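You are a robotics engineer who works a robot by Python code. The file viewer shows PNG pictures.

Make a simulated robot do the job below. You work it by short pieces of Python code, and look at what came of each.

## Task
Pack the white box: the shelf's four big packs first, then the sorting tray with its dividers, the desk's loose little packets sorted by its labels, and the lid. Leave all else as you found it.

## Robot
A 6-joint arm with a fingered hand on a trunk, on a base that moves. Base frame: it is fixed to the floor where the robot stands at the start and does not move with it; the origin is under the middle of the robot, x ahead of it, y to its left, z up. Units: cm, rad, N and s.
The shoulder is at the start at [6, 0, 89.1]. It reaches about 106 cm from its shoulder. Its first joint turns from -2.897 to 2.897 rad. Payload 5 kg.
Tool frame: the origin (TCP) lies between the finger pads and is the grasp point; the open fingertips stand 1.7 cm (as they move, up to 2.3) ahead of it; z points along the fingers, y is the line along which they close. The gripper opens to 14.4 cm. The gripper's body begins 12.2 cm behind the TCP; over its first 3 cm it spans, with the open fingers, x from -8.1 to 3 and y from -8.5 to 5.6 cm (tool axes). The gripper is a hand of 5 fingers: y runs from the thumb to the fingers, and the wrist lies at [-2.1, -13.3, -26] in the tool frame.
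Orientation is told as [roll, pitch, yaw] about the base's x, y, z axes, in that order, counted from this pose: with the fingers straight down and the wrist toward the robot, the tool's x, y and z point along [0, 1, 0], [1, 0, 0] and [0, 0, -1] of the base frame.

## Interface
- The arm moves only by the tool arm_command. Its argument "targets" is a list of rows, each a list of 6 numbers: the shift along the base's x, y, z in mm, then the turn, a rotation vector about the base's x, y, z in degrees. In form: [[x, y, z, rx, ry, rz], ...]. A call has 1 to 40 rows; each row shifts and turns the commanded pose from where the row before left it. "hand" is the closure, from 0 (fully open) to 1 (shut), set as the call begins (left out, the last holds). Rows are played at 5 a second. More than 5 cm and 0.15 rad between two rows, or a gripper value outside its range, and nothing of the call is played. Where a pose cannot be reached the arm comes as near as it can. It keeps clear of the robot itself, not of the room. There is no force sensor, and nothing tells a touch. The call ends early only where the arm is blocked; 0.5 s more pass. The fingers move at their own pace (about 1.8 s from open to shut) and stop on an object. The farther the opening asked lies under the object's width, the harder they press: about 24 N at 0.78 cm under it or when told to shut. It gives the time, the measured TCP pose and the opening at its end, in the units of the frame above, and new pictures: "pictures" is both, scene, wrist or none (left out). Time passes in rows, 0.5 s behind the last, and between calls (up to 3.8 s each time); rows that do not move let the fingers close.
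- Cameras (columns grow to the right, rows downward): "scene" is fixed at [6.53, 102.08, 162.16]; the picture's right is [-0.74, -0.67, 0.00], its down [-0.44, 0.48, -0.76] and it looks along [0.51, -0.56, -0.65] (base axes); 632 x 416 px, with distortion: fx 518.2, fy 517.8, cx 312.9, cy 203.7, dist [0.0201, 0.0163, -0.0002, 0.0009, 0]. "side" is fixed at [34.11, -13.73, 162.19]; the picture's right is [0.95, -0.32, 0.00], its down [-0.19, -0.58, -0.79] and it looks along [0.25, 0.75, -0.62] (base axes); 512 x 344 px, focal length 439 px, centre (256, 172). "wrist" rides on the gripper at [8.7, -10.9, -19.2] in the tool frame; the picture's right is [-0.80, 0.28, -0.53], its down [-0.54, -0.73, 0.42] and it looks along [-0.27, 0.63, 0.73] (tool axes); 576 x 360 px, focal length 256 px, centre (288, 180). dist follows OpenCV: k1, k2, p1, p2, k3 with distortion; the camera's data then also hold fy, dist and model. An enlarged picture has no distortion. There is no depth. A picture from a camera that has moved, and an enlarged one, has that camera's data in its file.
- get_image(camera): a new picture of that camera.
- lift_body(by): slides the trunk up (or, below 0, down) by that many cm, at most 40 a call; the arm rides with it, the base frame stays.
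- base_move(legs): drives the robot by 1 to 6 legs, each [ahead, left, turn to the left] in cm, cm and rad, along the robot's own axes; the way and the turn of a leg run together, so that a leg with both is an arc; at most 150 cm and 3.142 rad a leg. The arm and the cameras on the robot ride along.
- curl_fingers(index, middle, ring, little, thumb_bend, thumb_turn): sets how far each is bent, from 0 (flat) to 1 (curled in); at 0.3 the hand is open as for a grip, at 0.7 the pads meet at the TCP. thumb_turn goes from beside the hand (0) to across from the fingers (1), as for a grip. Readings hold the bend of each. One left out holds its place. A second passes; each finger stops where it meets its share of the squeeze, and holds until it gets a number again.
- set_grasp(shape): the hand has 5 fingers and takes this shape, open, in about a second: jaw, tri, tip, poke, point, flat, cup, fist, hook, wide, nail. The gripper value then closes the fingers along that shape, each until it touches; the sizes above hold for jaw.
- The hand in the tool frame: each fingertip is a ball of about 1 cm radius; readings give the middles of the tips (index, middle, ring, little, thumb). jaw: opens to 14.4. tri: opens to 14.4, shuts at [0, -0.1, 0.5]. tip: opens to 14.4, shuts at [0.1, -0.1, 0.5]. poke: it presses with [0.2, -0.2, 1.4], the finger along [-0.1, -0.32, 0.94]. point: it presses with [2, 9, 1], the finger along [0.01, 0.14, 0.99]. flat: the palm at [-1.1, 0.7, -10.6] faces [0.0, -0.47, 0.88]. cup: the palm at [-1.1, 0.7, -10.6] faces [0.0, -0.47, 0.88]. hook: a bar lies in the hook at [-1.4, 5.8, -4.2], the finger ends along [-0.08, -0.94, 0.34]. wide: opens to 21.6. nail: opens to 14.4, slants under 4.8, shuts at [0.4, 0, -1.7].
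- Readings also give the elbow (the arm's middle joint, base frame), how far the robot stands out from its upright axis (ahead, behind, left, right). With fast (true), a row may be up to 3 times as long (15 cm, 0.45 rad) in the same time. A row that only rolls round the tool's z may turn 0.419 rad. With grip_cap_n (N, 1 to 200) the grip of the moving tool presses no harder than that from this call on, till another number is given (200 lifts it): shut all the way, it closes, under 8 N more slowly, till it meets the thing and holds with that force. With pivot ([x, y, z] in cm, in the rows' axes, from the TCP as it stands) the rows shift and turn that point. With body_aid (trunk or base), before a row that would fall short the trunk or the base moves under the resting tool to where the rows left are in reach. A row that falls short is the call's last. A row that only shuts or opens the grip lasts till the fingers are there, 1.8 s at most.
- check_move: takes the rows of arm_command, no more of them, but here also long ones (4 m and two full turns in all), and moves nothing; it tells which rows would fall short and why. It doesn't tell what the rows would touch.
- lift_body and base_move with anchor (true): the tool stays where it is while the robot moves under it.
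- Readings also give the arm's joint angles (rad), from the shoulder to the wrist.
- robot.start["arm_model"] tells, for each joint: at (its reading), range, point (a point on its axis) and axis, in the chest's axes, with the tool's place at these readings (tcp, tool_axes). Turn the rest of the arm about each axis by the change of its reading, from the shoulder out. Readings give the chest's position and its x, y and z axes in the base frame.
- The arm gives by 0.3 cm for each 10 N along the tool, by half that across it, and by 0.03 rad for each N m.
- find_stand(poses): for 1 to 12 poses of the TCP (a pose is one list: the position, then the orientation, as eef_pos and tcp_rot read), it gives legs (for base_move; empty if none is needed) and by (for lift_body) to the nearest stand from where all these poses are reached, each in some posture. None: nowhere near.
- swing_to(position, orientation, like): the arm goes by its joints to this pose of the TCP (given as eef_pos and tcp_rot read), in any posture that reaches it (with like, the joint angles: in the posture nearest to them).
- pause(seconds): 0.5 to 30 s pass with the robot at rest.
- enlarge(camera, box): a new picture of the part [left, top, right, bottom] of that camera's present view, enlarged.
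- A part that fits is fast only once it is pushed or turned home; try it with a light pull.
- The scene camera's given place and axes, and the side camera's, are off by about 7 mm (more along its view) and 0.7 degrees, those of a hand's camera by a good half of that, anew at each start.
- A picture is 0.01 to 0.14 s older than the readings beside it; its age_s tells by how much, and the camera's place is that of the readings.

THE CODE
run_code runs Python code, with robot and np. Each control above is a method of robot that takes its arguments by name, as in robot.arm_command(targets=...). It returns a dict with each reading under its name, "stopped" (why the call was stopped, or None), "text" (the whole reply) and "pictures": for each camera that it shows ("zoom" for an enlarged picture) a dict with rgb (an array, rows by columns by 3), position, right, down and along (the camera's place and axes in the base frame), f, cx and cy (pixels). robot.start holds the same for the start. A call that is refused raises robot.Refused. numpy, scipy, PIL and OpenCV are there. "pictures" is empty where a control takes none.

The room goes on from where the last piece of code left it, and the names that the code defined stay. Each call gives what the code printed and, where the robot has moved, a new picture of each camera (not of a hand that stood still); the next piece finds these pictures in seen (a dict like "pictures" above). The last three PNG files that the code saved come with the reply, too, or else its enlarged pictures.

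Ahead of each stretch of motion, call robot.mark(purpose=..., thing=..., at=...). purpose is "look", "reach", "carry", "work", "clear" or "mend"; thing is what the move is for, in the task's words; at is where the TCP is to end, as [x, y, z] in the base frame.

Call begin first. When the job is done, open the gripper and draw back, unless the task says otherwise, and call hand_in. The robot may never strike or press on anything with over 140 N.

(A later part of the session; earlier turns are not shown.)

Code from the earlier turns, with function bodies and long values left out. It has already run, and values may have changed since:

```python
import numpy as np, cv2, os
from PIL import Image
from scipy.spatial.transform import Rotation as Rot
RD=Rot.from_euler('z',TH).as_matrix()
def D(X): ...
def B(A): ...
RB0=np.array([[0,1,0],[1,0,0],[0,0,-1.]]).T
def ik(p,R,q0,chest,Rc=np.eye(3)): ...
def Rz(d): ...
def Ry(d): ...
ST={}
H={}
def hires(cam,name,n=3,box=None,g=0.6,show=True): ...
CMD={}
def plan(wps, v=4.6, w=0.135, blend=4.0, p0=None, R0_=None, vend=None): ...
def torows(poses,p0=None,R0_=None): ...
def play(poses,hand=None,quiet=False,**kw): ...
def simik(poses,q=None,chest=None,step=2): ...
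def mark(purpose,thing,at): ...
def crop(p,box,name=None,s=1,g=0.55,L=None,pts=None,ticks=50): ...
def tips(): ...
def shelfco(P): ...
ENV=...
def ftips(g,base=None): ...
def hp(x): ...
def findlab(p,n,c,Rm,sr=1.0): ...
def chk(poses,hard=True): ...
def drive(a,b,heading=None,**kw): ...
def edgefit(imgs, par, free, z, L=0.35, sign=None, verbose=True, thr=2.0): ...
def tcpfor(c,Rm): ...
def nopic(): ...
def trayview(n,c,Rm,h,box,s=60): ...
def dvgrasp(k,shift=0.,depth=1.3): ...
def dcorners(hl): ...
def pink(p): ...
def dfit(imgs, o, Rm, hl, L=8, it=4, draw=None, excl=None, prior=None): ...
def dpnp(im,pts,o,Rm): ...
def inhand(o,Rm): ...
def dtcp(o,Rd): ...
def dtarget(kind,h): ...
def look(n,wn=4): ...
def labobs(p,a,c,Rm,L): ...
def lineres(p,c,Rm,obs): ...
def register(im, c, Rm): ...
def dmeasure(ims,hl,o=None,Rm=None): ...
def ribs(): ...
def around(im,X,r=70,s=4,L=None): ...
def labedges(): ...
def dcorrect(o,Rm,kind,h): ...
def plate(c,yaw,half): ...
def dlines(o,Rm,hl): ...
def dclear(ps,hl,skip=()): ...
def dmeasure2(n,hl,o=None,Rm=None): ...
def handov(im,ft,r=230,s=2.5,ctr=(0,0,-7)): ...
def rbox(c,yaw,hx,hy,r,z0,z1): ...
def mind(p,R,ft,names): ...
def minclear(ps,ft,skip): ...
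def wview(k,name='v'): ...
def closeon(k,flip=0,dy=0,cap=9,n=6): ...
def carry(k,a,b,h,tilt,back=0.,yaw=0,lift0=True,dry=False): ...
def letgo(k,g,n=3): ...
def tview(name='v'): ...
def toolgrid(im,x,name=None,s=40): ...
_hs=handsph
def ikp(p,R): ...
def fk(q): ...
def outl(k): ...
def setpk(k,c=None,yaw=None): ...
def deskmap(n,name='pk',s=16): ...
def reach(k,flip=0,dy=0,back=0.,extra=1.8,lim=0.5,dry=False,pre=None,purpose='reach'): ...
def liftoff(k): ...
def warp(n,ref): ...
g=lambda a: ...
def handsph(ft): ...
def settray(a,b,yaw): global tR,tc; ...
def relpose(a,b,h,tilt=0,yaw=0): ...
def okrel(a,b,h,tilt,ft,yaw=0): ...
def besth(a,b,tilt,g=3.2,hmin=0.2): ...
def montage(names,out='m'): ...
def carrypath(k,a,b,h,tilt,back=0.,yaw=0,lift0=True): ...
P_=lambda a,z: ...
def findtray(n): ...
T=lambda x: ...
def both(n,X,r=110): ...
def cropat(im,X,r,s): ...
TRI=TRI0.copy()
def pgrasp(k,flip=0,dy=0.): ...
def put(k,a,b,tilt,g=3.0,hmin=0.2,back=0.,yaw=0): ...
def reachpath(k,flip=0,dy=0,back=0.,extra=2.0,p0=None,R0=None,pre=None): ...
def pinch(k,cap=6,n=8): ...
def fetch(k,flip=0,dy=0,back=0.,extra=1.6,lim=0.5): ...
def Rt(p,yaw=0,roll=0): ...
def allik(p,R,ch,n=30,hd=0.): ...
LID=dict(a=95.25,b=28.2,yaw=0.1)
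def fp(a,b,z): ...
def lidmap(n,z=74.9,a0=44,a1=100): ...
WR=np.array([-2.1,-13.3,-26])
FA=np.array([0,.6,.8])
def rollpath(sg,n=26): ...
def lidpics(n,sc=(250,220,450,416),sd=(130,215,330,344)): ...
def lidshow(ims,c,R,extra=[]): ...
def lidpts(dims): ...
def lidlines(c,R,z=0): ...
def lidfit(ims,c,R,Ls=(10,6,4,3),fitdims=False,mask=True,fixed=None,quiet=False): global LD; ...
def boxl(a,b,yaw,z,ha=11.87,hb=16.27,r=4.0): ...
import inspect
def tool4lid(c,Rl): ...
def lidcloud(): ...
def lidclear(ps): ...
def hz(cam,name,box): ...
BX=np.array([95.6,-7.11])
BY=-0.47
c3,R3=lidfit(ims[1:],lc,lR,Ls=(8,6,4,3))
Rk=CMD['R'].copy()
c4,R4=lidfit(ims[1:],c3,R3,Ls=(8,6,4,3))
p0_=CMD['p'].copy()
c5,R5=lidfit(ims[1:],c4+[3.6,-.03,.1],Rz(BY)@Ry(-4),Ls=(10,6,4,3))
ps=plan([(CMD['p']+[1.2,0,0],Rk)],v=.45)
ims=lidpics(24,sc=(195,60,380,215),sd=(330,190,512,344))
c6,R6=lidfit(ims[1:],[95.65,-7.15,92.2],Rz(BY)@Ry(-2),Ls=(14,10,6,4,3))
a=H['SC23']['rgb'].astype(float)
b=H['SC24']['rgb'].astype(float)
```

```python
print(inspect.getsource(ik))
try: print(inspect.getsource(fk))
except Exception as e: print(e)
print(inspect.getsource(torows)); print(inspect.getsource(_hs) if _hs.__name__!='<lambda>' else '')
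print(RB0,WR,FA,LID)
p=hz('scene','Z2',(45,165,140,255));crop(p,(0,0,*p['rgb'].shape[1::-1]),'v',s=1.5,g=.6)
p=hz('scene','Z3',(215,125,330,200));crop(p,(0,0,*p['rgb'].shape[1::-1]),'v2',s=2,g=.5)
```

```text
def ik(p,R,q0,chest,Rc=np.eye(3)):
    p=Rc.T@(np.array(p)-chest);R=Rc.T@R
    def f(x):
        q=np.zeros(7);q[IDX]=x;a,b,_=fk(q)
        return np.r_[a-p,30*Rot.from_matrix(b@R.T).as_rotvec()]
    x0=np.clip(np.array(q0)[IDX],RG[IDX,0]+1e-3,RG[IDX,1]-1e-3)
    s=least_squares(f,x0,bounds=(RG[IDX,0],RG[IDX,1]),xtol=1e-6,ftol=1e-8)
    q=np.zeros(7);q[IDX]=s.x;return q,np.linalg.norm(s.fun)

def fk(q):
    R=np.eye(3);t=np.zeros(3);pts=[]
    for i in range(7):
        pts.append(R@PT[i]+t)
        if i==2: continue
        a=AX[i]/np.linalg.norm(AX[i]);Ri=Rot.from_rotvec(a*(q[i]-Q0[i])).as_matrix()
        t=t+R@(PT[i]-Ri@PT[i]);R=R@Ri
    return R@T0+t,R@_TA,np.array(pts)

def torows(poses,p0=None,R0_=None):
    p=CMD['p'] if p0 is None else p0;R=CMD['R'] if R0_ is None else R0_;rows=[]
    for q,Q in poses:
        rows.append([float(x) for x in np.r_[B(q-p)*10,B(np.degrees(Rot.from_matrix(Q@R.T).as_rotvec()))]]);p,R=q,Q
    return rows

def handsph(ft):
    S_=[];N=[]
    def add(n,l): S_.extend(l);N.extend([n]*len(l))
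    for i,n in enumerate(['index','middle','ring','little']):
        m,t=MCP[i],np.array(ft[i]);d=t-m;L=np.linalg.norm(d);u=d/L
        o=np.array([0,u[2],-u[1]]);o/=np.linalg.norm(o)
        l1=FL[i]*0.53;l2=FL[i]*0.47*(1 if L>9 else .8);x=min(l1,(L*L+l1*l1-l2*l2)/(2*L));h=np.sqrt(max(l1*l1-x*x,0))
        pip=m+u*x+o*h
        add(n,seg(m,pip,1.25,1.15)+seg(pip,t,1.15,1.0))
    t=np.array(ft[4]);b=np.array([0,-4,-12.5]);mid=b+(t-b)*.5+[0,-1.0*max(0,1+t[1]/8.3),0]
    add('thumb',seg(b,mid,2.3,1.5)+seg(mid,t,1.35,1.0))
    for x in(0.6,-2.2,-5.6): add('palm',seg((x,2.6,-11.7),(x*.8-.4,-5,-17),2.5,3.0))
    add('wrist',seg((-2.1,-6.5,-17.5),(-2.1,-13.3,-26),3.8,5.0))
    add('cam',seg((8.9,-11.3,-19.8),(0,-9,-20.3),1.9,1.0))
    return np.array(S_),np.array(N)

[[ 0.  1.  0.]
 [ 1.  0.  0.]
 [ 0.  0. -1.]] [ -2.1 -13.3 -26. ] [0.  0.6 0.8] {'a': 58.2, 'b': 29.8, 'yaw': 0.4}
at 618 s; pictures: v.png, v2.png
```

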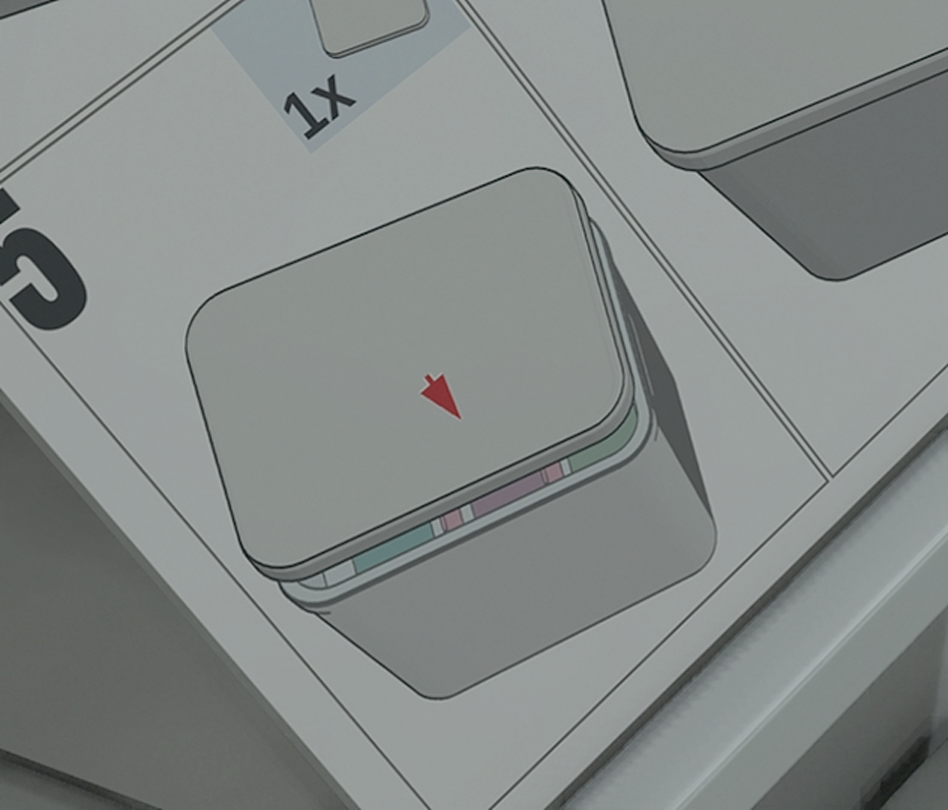

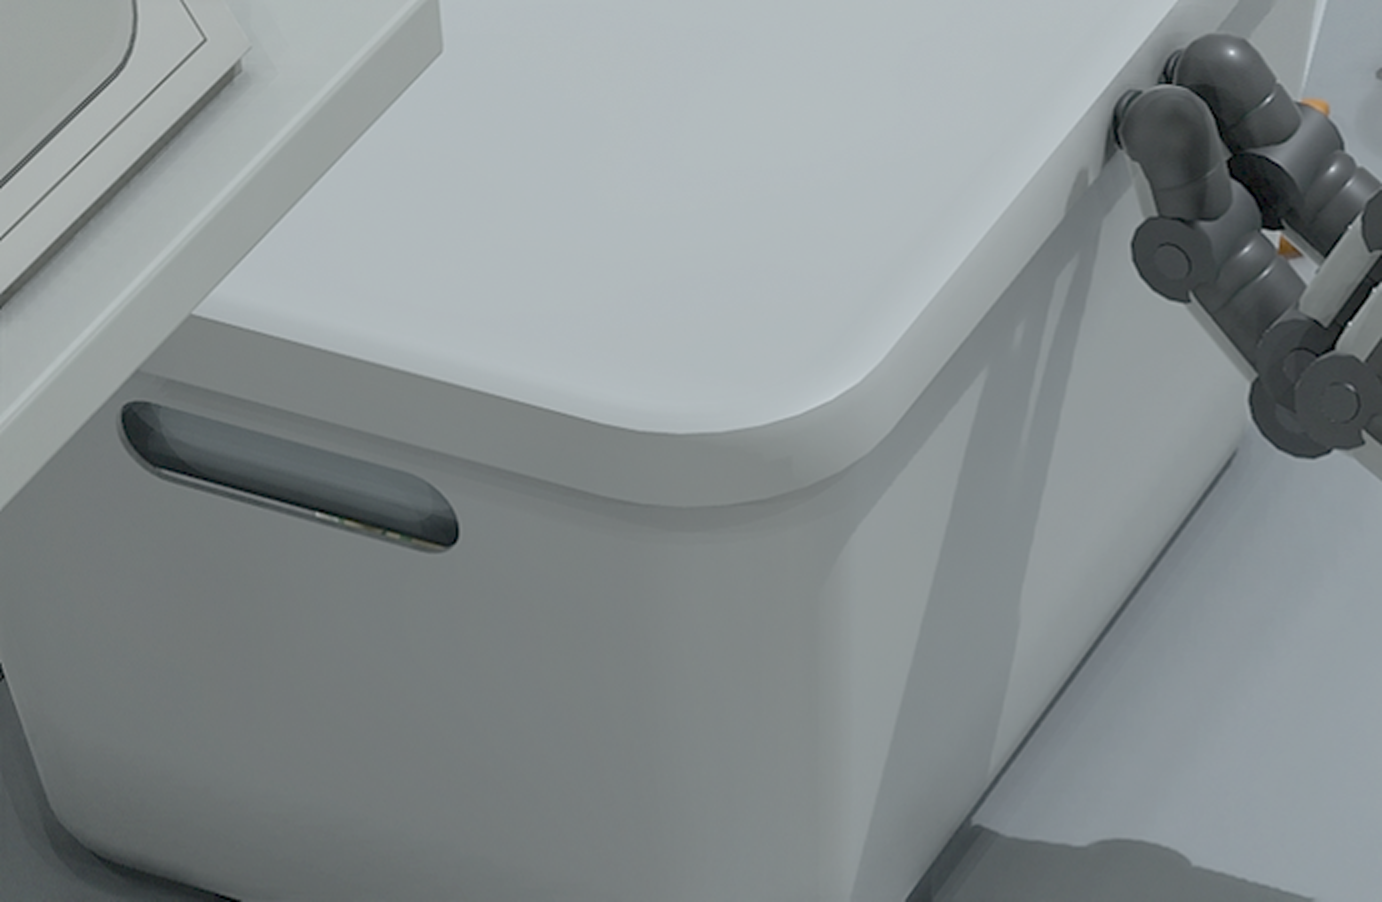

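```python
LIDC=np.array([95.7,-7.15,91.76])
def lidenv(P):
    Q=(P-LIDC)@Rz(BY);d=np.abs(Q[:,:2])-[12.16-3.95,16.47-3.95];dx=np.linalg.norm(np.maximum(d,0),axis=1)+np.minimum(d.max(1),0)-3.95;dz=np.abs(Q[:,2]+.95)-.95
    return np.hypot(np.maximum(dx,0),np.maximum(dz,0))+np.minimum(np.maximum(dx,dz),0)
ENV['lid']=lidenv
Rp=Rz(6)@Ry(-10)@RB0;pp=np.array([95.5,-7.15,95.2])
ch=ST['chest position'];Rc=ST['chest axes'].T
qa,e=ik(B(CMD['p']),RD@CMD['R'],ST['joint angles'],ch,Rc);qb,e2=ik(B(pp),RD@Rp,np.array([-.45,.5,0,1.1,0,.6,0]),ch,Rc);print(qa,e,qb,e2)
def FKD(q):
    a,b,_=fk(q);return D(Rc@a+ch),RD.T@Rc@b
print(FKD(qa)[0],CMD['p'])
sm=lambda x:(lambda y:y*y*(3-2*y))(np.clip(x,0,1))
# orientation from joint interpolation, TCP along an arc
from scipy.interpolate import CubicSpline,PchipInterpolator
tt=np.linspace(0,1,201)
P_=PchipInterpolator([0,.12,.35,.6,.85,1],[CMD['p'],CMD['p']+[-1.5,0,2.5],[81.5,-8.5,102],[88.5,-9,102],[94.6,-7.5,98.3],pp])(tt)
Rs_=[FKD(qa+(qb-qa)*t)[1] for t in tt]
s=np.r_[0,np.cumsum([max(np.linalg.norm(P_[i+1]-P_[i])/4.0,Rot.from_matrix(Rs_[i+1]@Rs_[i].T).magnitude()/.142) for i in range(200)])]
n=int(np.ceil(s[-1]+1.3));st=np.ones(n);st[0]=.5;st[1]=.8;st[-1]=.5;st[-2]=.85;xs=np.cumsum(st)*s[-1]/st.sum();ti=np.interp(xs,s,tt)
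ps=[(np.array([np.interp(t,tt,P_[:,k]) for k in range(3)]),FKD(qa+(qb-qa)*t)[1]) for t in ti];ps[-1]=(pp,Rp)
rows=np.array(torows(ps));print(len(ps),np.linalg.norm(rows[:,:3],axis=1).max(),np.radians(np.linalg.norm(rows[:,3:],axis=1).max()))
for ft in (ST['fingertips'],ftips(0,TRI)):
    print(minclear(ps[1:],ft,[]),[round(float(mind(p,R,ft,['lid','box'])),1) for p,R in ps])
qs=simik(ps,step=1);print(qs[::3]);chk(ps,False)
```

```text
[-0.62  0.02  0.    2.26 -2.21  0.8  -0.97] 5.777659551414154e-13 [-0.25  0.43  0.    1.19 -0.38  0.83  0.  ] 7.543331330382186e-11
[80.84 -7.06 93.44] [80.84 -7.06 93.44]
23 16.709150978074568 0.13994727795741976
{'box': (1.2, 0), 'tray': (1.6, 0), 'lid': (1.0, 0)} [0.4, 1.0, 1.5, 1.5, 2.0, 2.9, 4.0, 4.9, 5.2, 5.7, 6.3, 6.7, 6.9, 7.2, 7.1, 6.8, 6.2, 5.6, 4.9, 3.8, 2.7, 1.7, 1.1]
{'lid': (1.6, 21)} [1.3, 1.9, 2.3, 2.7, 3.4, 3.9, 4.9, 6.0, 6.2, 6.4, 7.0, 7.5, 7.6, 7.6, 7.4, 7.0, 6.3, 5.5, 4.7, 4.0, 3.1, 2.2, 1.6]
ik err 0.0 maxstep [0.03 0.05 0.   0.09 0.12 0.08 0.1 ] 
 end [-0.25  0.43  0.    1.19 -0.38  0.83  0.  ] min [-0.72  0.01  0.    0.99 -2.14  0.83 -1.  ] max [-0.25  0.49  0.    2.24 -0.38  1.19  0.  ]
[[-0.64  0.02  0.    2.24 -2.14  0.83 -0.98]
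 [-0.72  0.03  0.    2.08 -1.81  0.96 -0.99]
 [-0.7   0.07  0.    1.82 -1.53  1.06 -0.99]
 [-0.64  0.16  0.    1.58 -1.33  1.13 -0.87]
 [-0.54  0.3   0.    1.3  -1.13  1.17 -0.74]
 [-0.44  0.43  0.    1.07 -0.92  1.19 -0.57]
 [-0.35  0.49  0.    1.   -0.7   1.1  -0.31]
 [-0.27  0.44  0.    1.15 -0.43  0.88 -0.04]]
every row is in reach
at 618 s; pictures: scene, wrist, side
```

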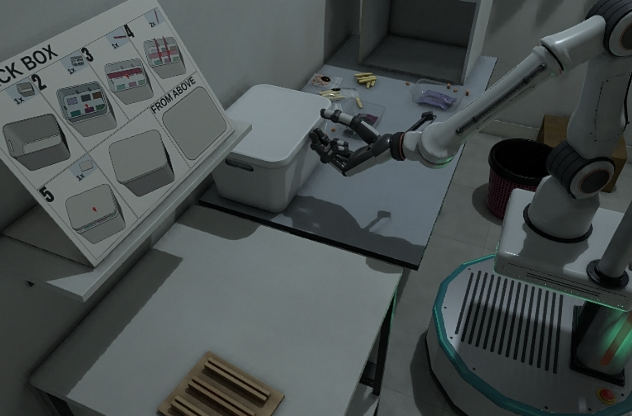

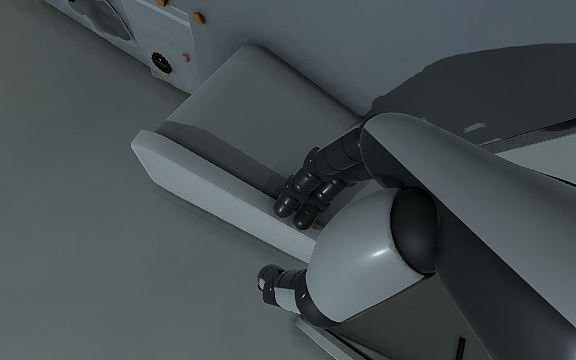

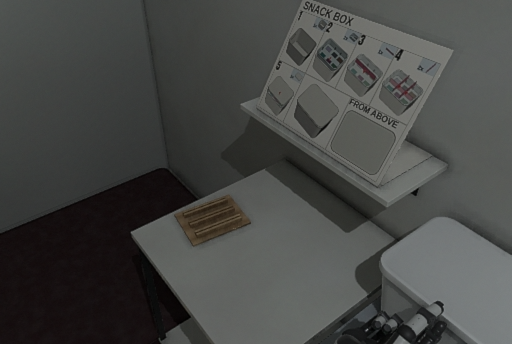

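```python
mark('reach','lid',pp)
play(ps,hand=1);print(tips(),ST['fingertips'])
zc=CMD['p'][2]-(tips()[[0,1,4],2].min()-1.0-91.75)-(CMD['p'][2]-ST['p'][2])*0;print('contact TCP z',zc)
pq=np.array([pp[0],pp[1],zc-1.35])
mark('work','lid',pq)
z0=CMD['p'][2];zs=[z0-.8,zc+.5,zc+.05,zc-.35,zc-.7,zc-1.05,zc-1.35,zc-1.35]
play([(np.array([pp[0],pp[1],z]),Rp) for z in zs]);print(tips(),ST['fingertips'])
ims=lidpics(25,sc=(195,60,380,215),sd=(330,190,512,344))
c7,R7=lidfit(ims[1:],c6,R6,Ls=(6,4,3))
lidshow(ims,c7,R7,[])
a=H['SC24']['rgb'].astype(float);b=H['SC25']['rgb'].astype(float)
Image.fromarray(np.clip(128+(b-a)*4,0,255).astype(np.uint8)).save('v.png')
```

```text
t 623.3 p [95.68 -7.33 95.13] err [ 0.18 -0.18 -0.07] rerr [ 0.54  0.26 -0.09] open 0.01 q [-0.24  0.43  0.    1.19 -0.36  0.84 -0.01] chest [ 14.7  -25.56  85.87] stopped None
[[ 96.04  -5.93  94.76]
 [ 96.35  -8.34  94.66]
 [ 93.93 -11.16 104.17]
 [ 93.88 -12.8  104.73]
 [ 95.14  -7.26  94.76]] [[ 1.35  0.43  0.46]
 [-1.08  0.48  0.55]
 [-3.54 -0.56 -9.31]
 [-5.16 -0.67 -9.91]
 [ 0.12 -0.58  0.28]]
contact TCP z 93.2909129398587
t 624.9 p [95.4  -7.23 93.39] err [-0.1  -0.08  1.45] rerr [ 0.55 -0.37  0.13] open 0.01 q [-0.24  0.42  0.    1.25 -0.35  0.76  0.02] chest [ 14.56 -25.44  85.88] stopped None
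[[ 95.76  -5.93  93.02]
 [ 96.09  -8.24  92.97]
 [ 93.57 -11.07 102.41]
 [ 93.52 -12.71 102.97]
 [ 94.91  -7.21  93.14]] [[ 1.26  0.42  0.46]
 [-1.08  0.49  0.51]
 [-3.54 -0.56 -9.31]
 [-5.16 -0.67 -9.91]
 [ 0.07 -0.53  0.16]]
{'SC25': (102, 0.47), 'SD25': (43, 0.16)} [95.86 -7.07 91.72] [ 0.16  0.47 -0.55]
at 626 s; pictures: scene, wrist, side, v2.png, v3.png, v.png
```

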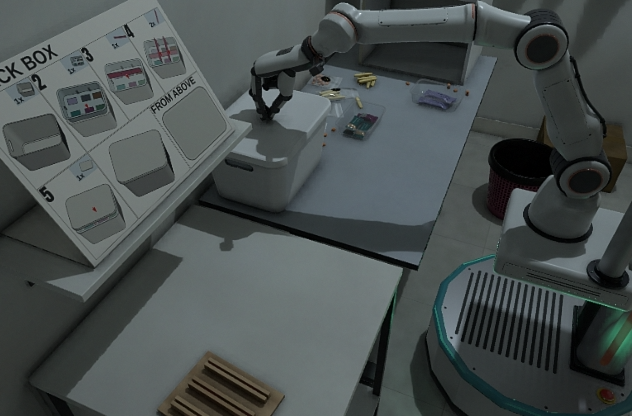

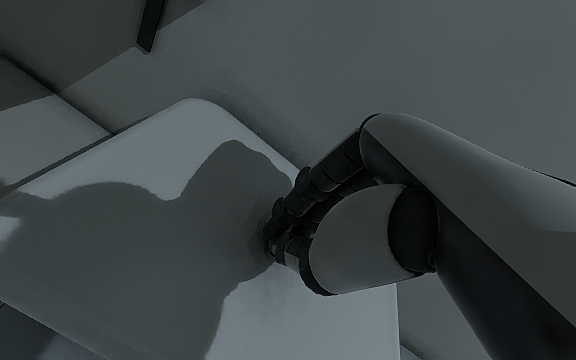

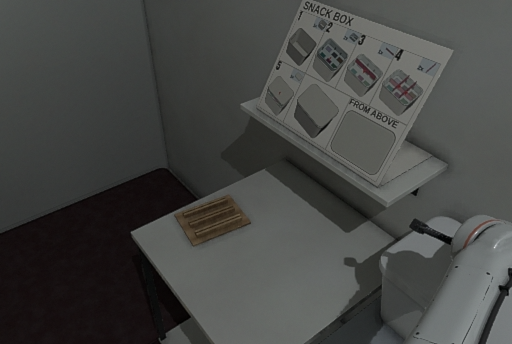

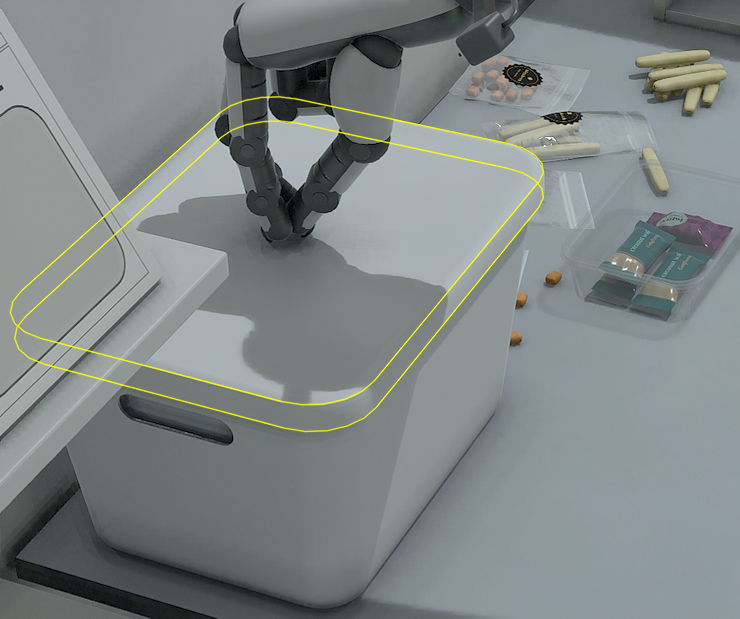

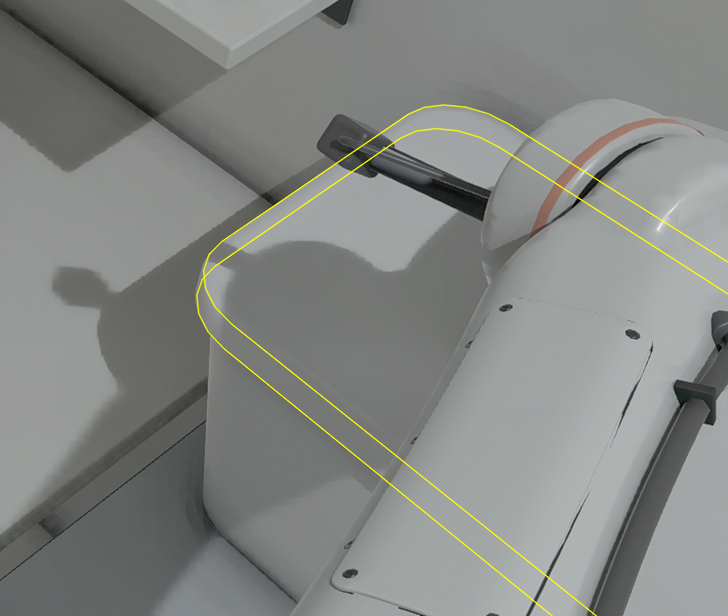

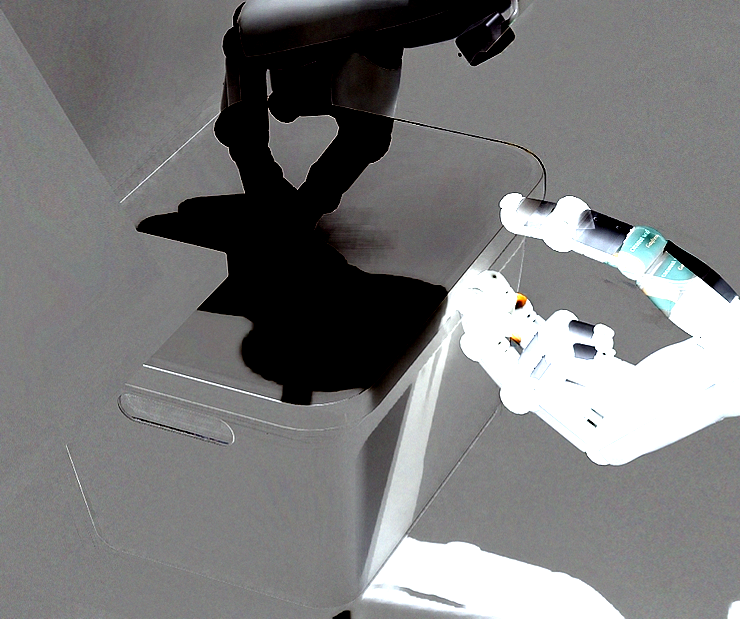

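```python
pe=np.array([72,-14,110.]);Re=Rz(6)@Ry(-10)@RB0
ps=plan([((95.3,-7.15,99),Rp),((88,-9,107),Re),(pe,Re)],v=4.0,blend=4)
print(len(ps),[np.round(p,1).tolist() for p,R in ps[:5]]);print(minclear(ps[3:],ftips(14.4,TRI),[]));simik(ps)
mark('clear','lid',pe)
play(ps[:2],quiet=True);play(ps[2:],hand=0)
ims=lidpics(26,sc=(195,60,380,215),sd=(330,190,512,344))
c8,R8=lidfit(ims[1:],c6,R6,Ls=(6,4,3))
lidshow(ims,c8,R8,[])
```

```text
12 [[95.5, -7.2, 93.4], [95.4, -7.2, 95.9], [94.6, -7.3, 99.2], [92.6, -7.8, 102.0], [90.2, -8.4, 104.6]]
{}
ik err 0.0 maxstep [0.01 0.2  0.   0.19 0.02 0.16 0.08] 
 end [-0.23 -0.24  0.    1.6  -0.41  1.12 -0.17] min [-0.25 -0.24  0.    1.12 -0.42  0.78 -0.17] max [-0.23  0.42  0.    1.6  -0.37  1.12  0.03]
t 629.6 p [ 71.77 -14.08 109.88] err [-0.23 -0.08 -0.12] rerr [ 0.35 -0.05 -0.07] open 13.65 q [-0.21 -0.24  0.    1.61 -0.39  1.12 -0.17] chest [ 14.49 -25.47  85.86] stopped None
{'SC26': (125, 0.43), 'SD26': (36, 0.33)} [95.84 -7.06 91.75] [ 0.09  0.44 -0.54]
at 631 s; pictures: scene, wrist, side, v.png, v2.png, v3.png
```

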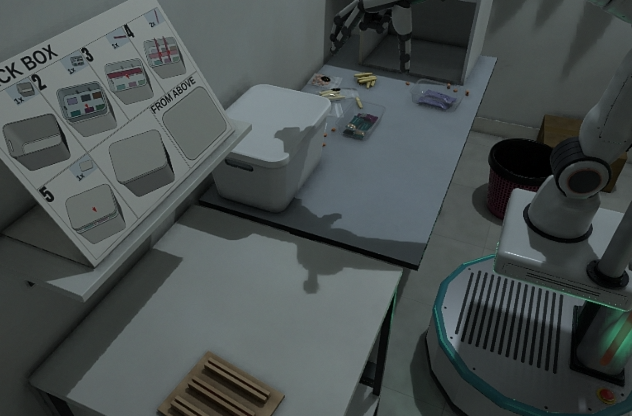

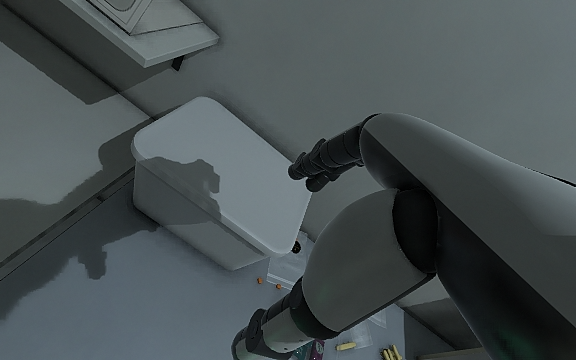

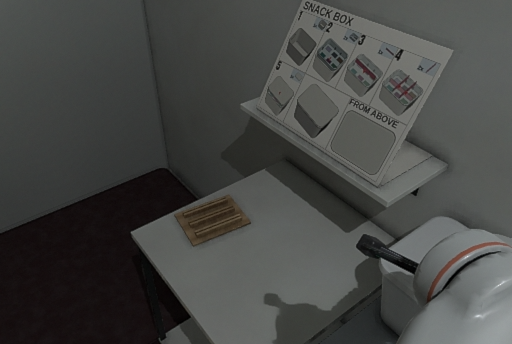

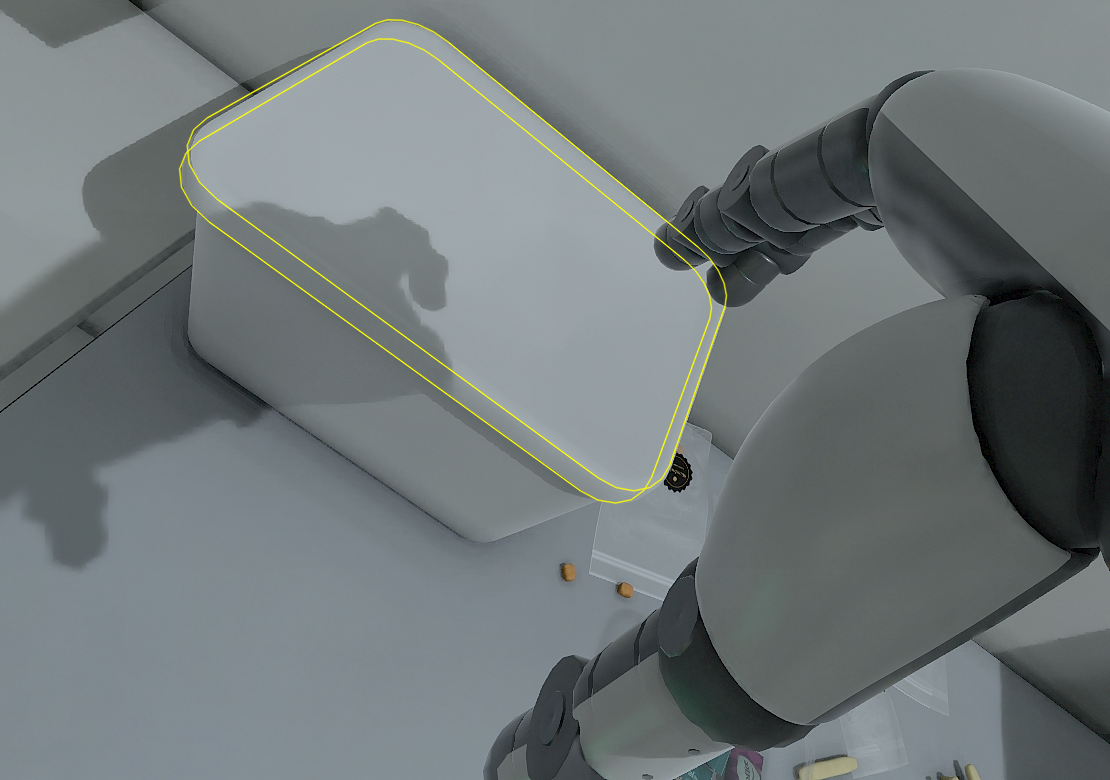

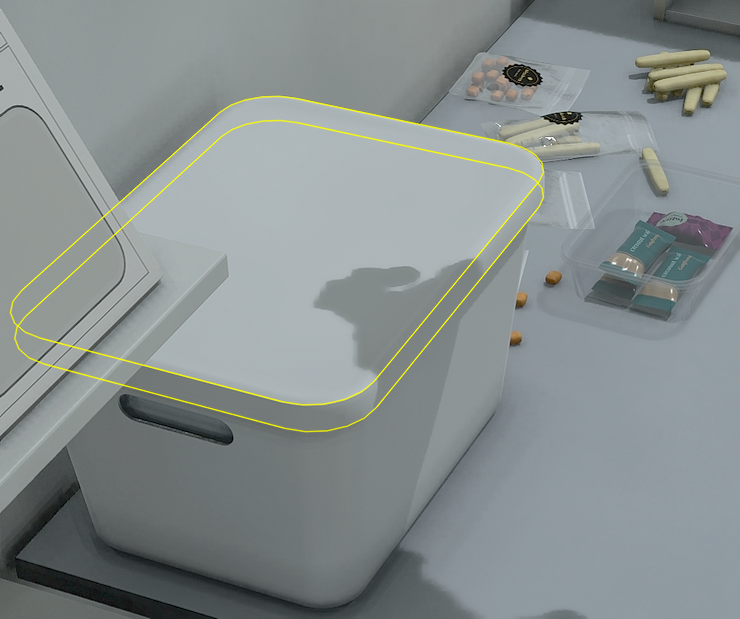

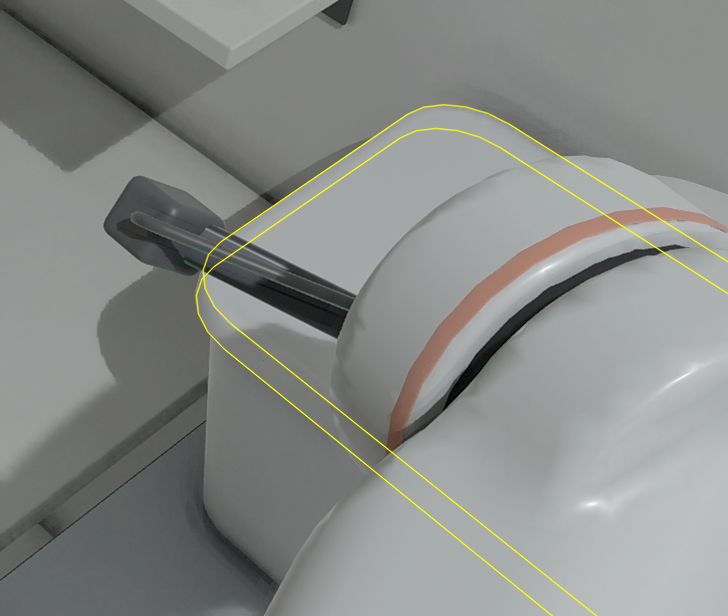

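```python
print([k for k in H if H[k].get('cam')=='scene'][:15])
s0=robot.start['pictures']['scene']['rgb'];s1=robot.get_image(camera='scene')['pictures']['scene']['rgb']
gm=lambda a:(255*(a/255.)**.6).astype(np.uint8)
both=np.vstack([cv2.resize(gm(s[20:230,190:560]),None,fx=3,fy=3,interpolation=cv2.INTER_CUBIC) for s in(s0,s1)])
Image.fromarray(both).save('v.png')
p=hires('scene','END',n=4,box=(290,0,510,170),show=False);crop(p,(0,0,*p['rgb'].shape[1::-1]),'v2',s=1.5,g=.6)
Image.fromarray(np.hstack([gm(s0),gm(s1)])).save('v3.png')
```

```text
['SC0', 'c1', 'c2', 'SC3', 'SC4', 'SC5', 'SC6', 'SC8', 'SC9', 'SC10', 'SC10b', 'SC11', 'SC12', 'SC13', 'SC14']
at 634 s; pictures: v.png, v2.png, v3.png
```

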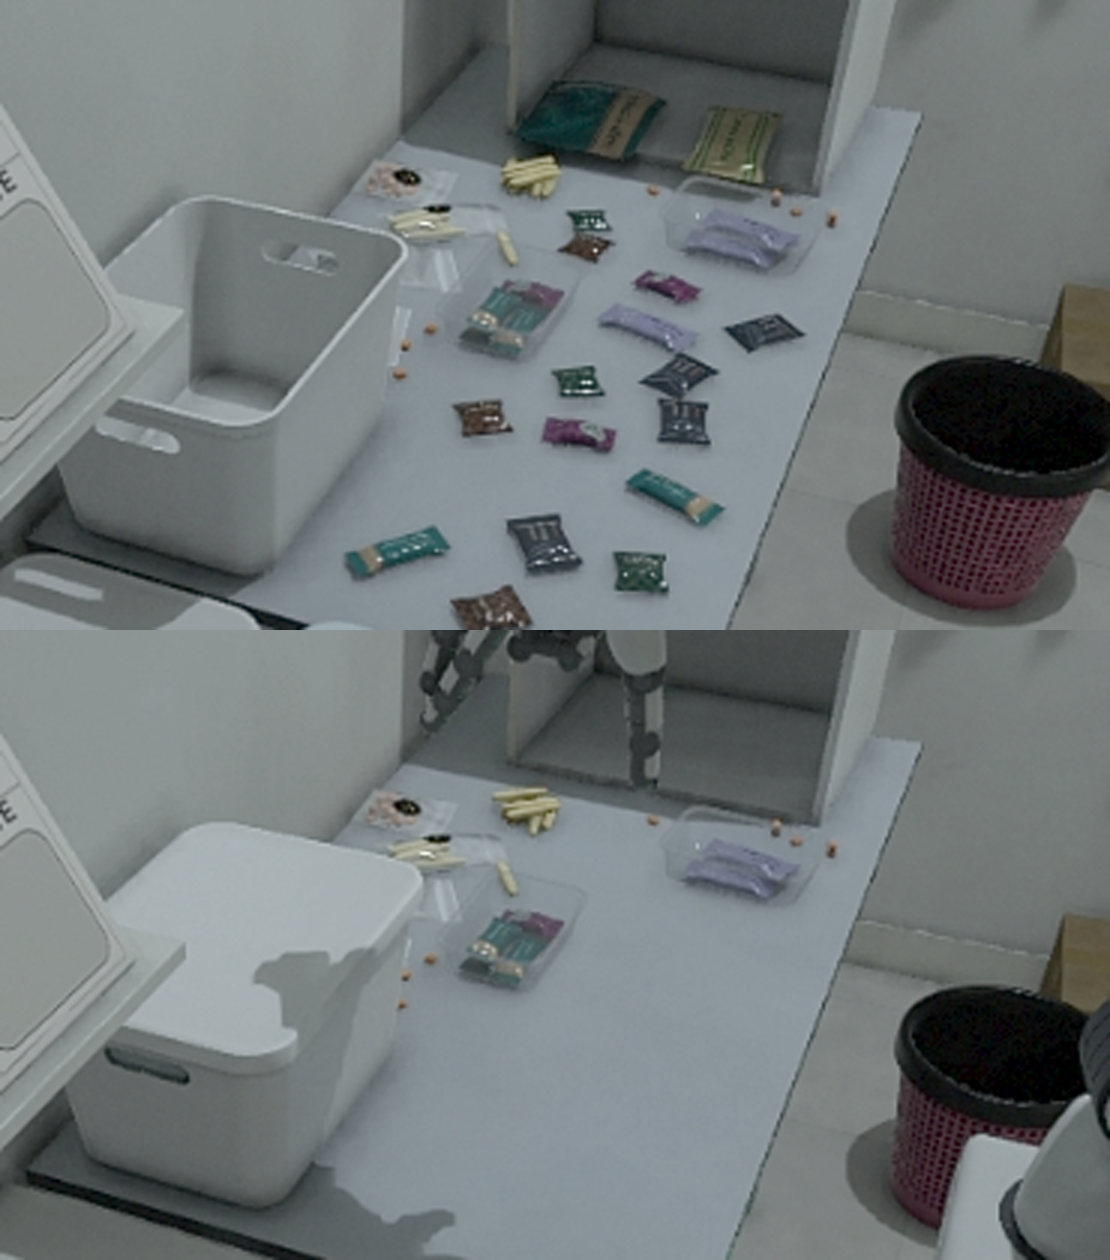

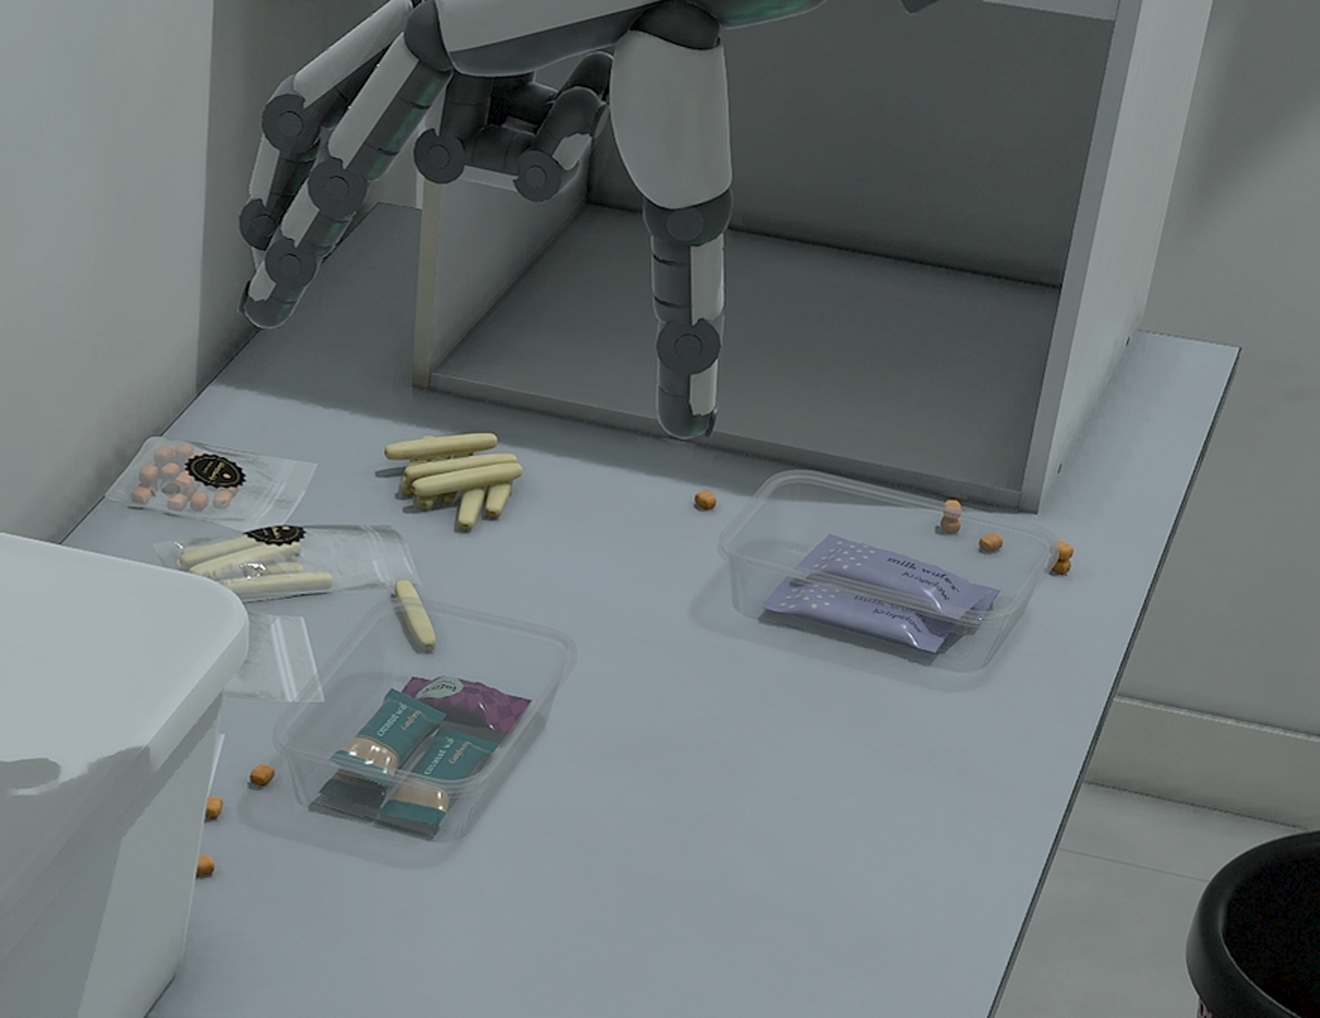

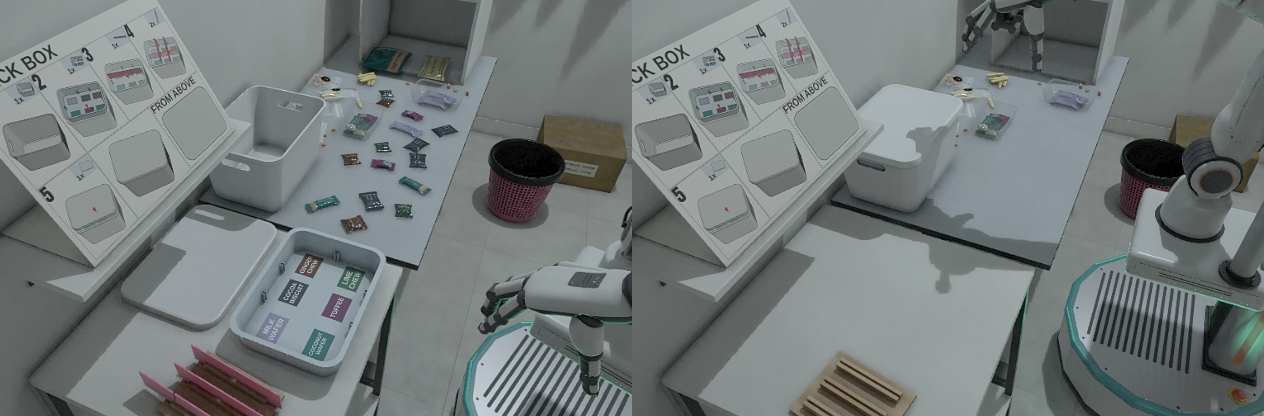

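Request:
hand_in()

```text
Handed in.
```

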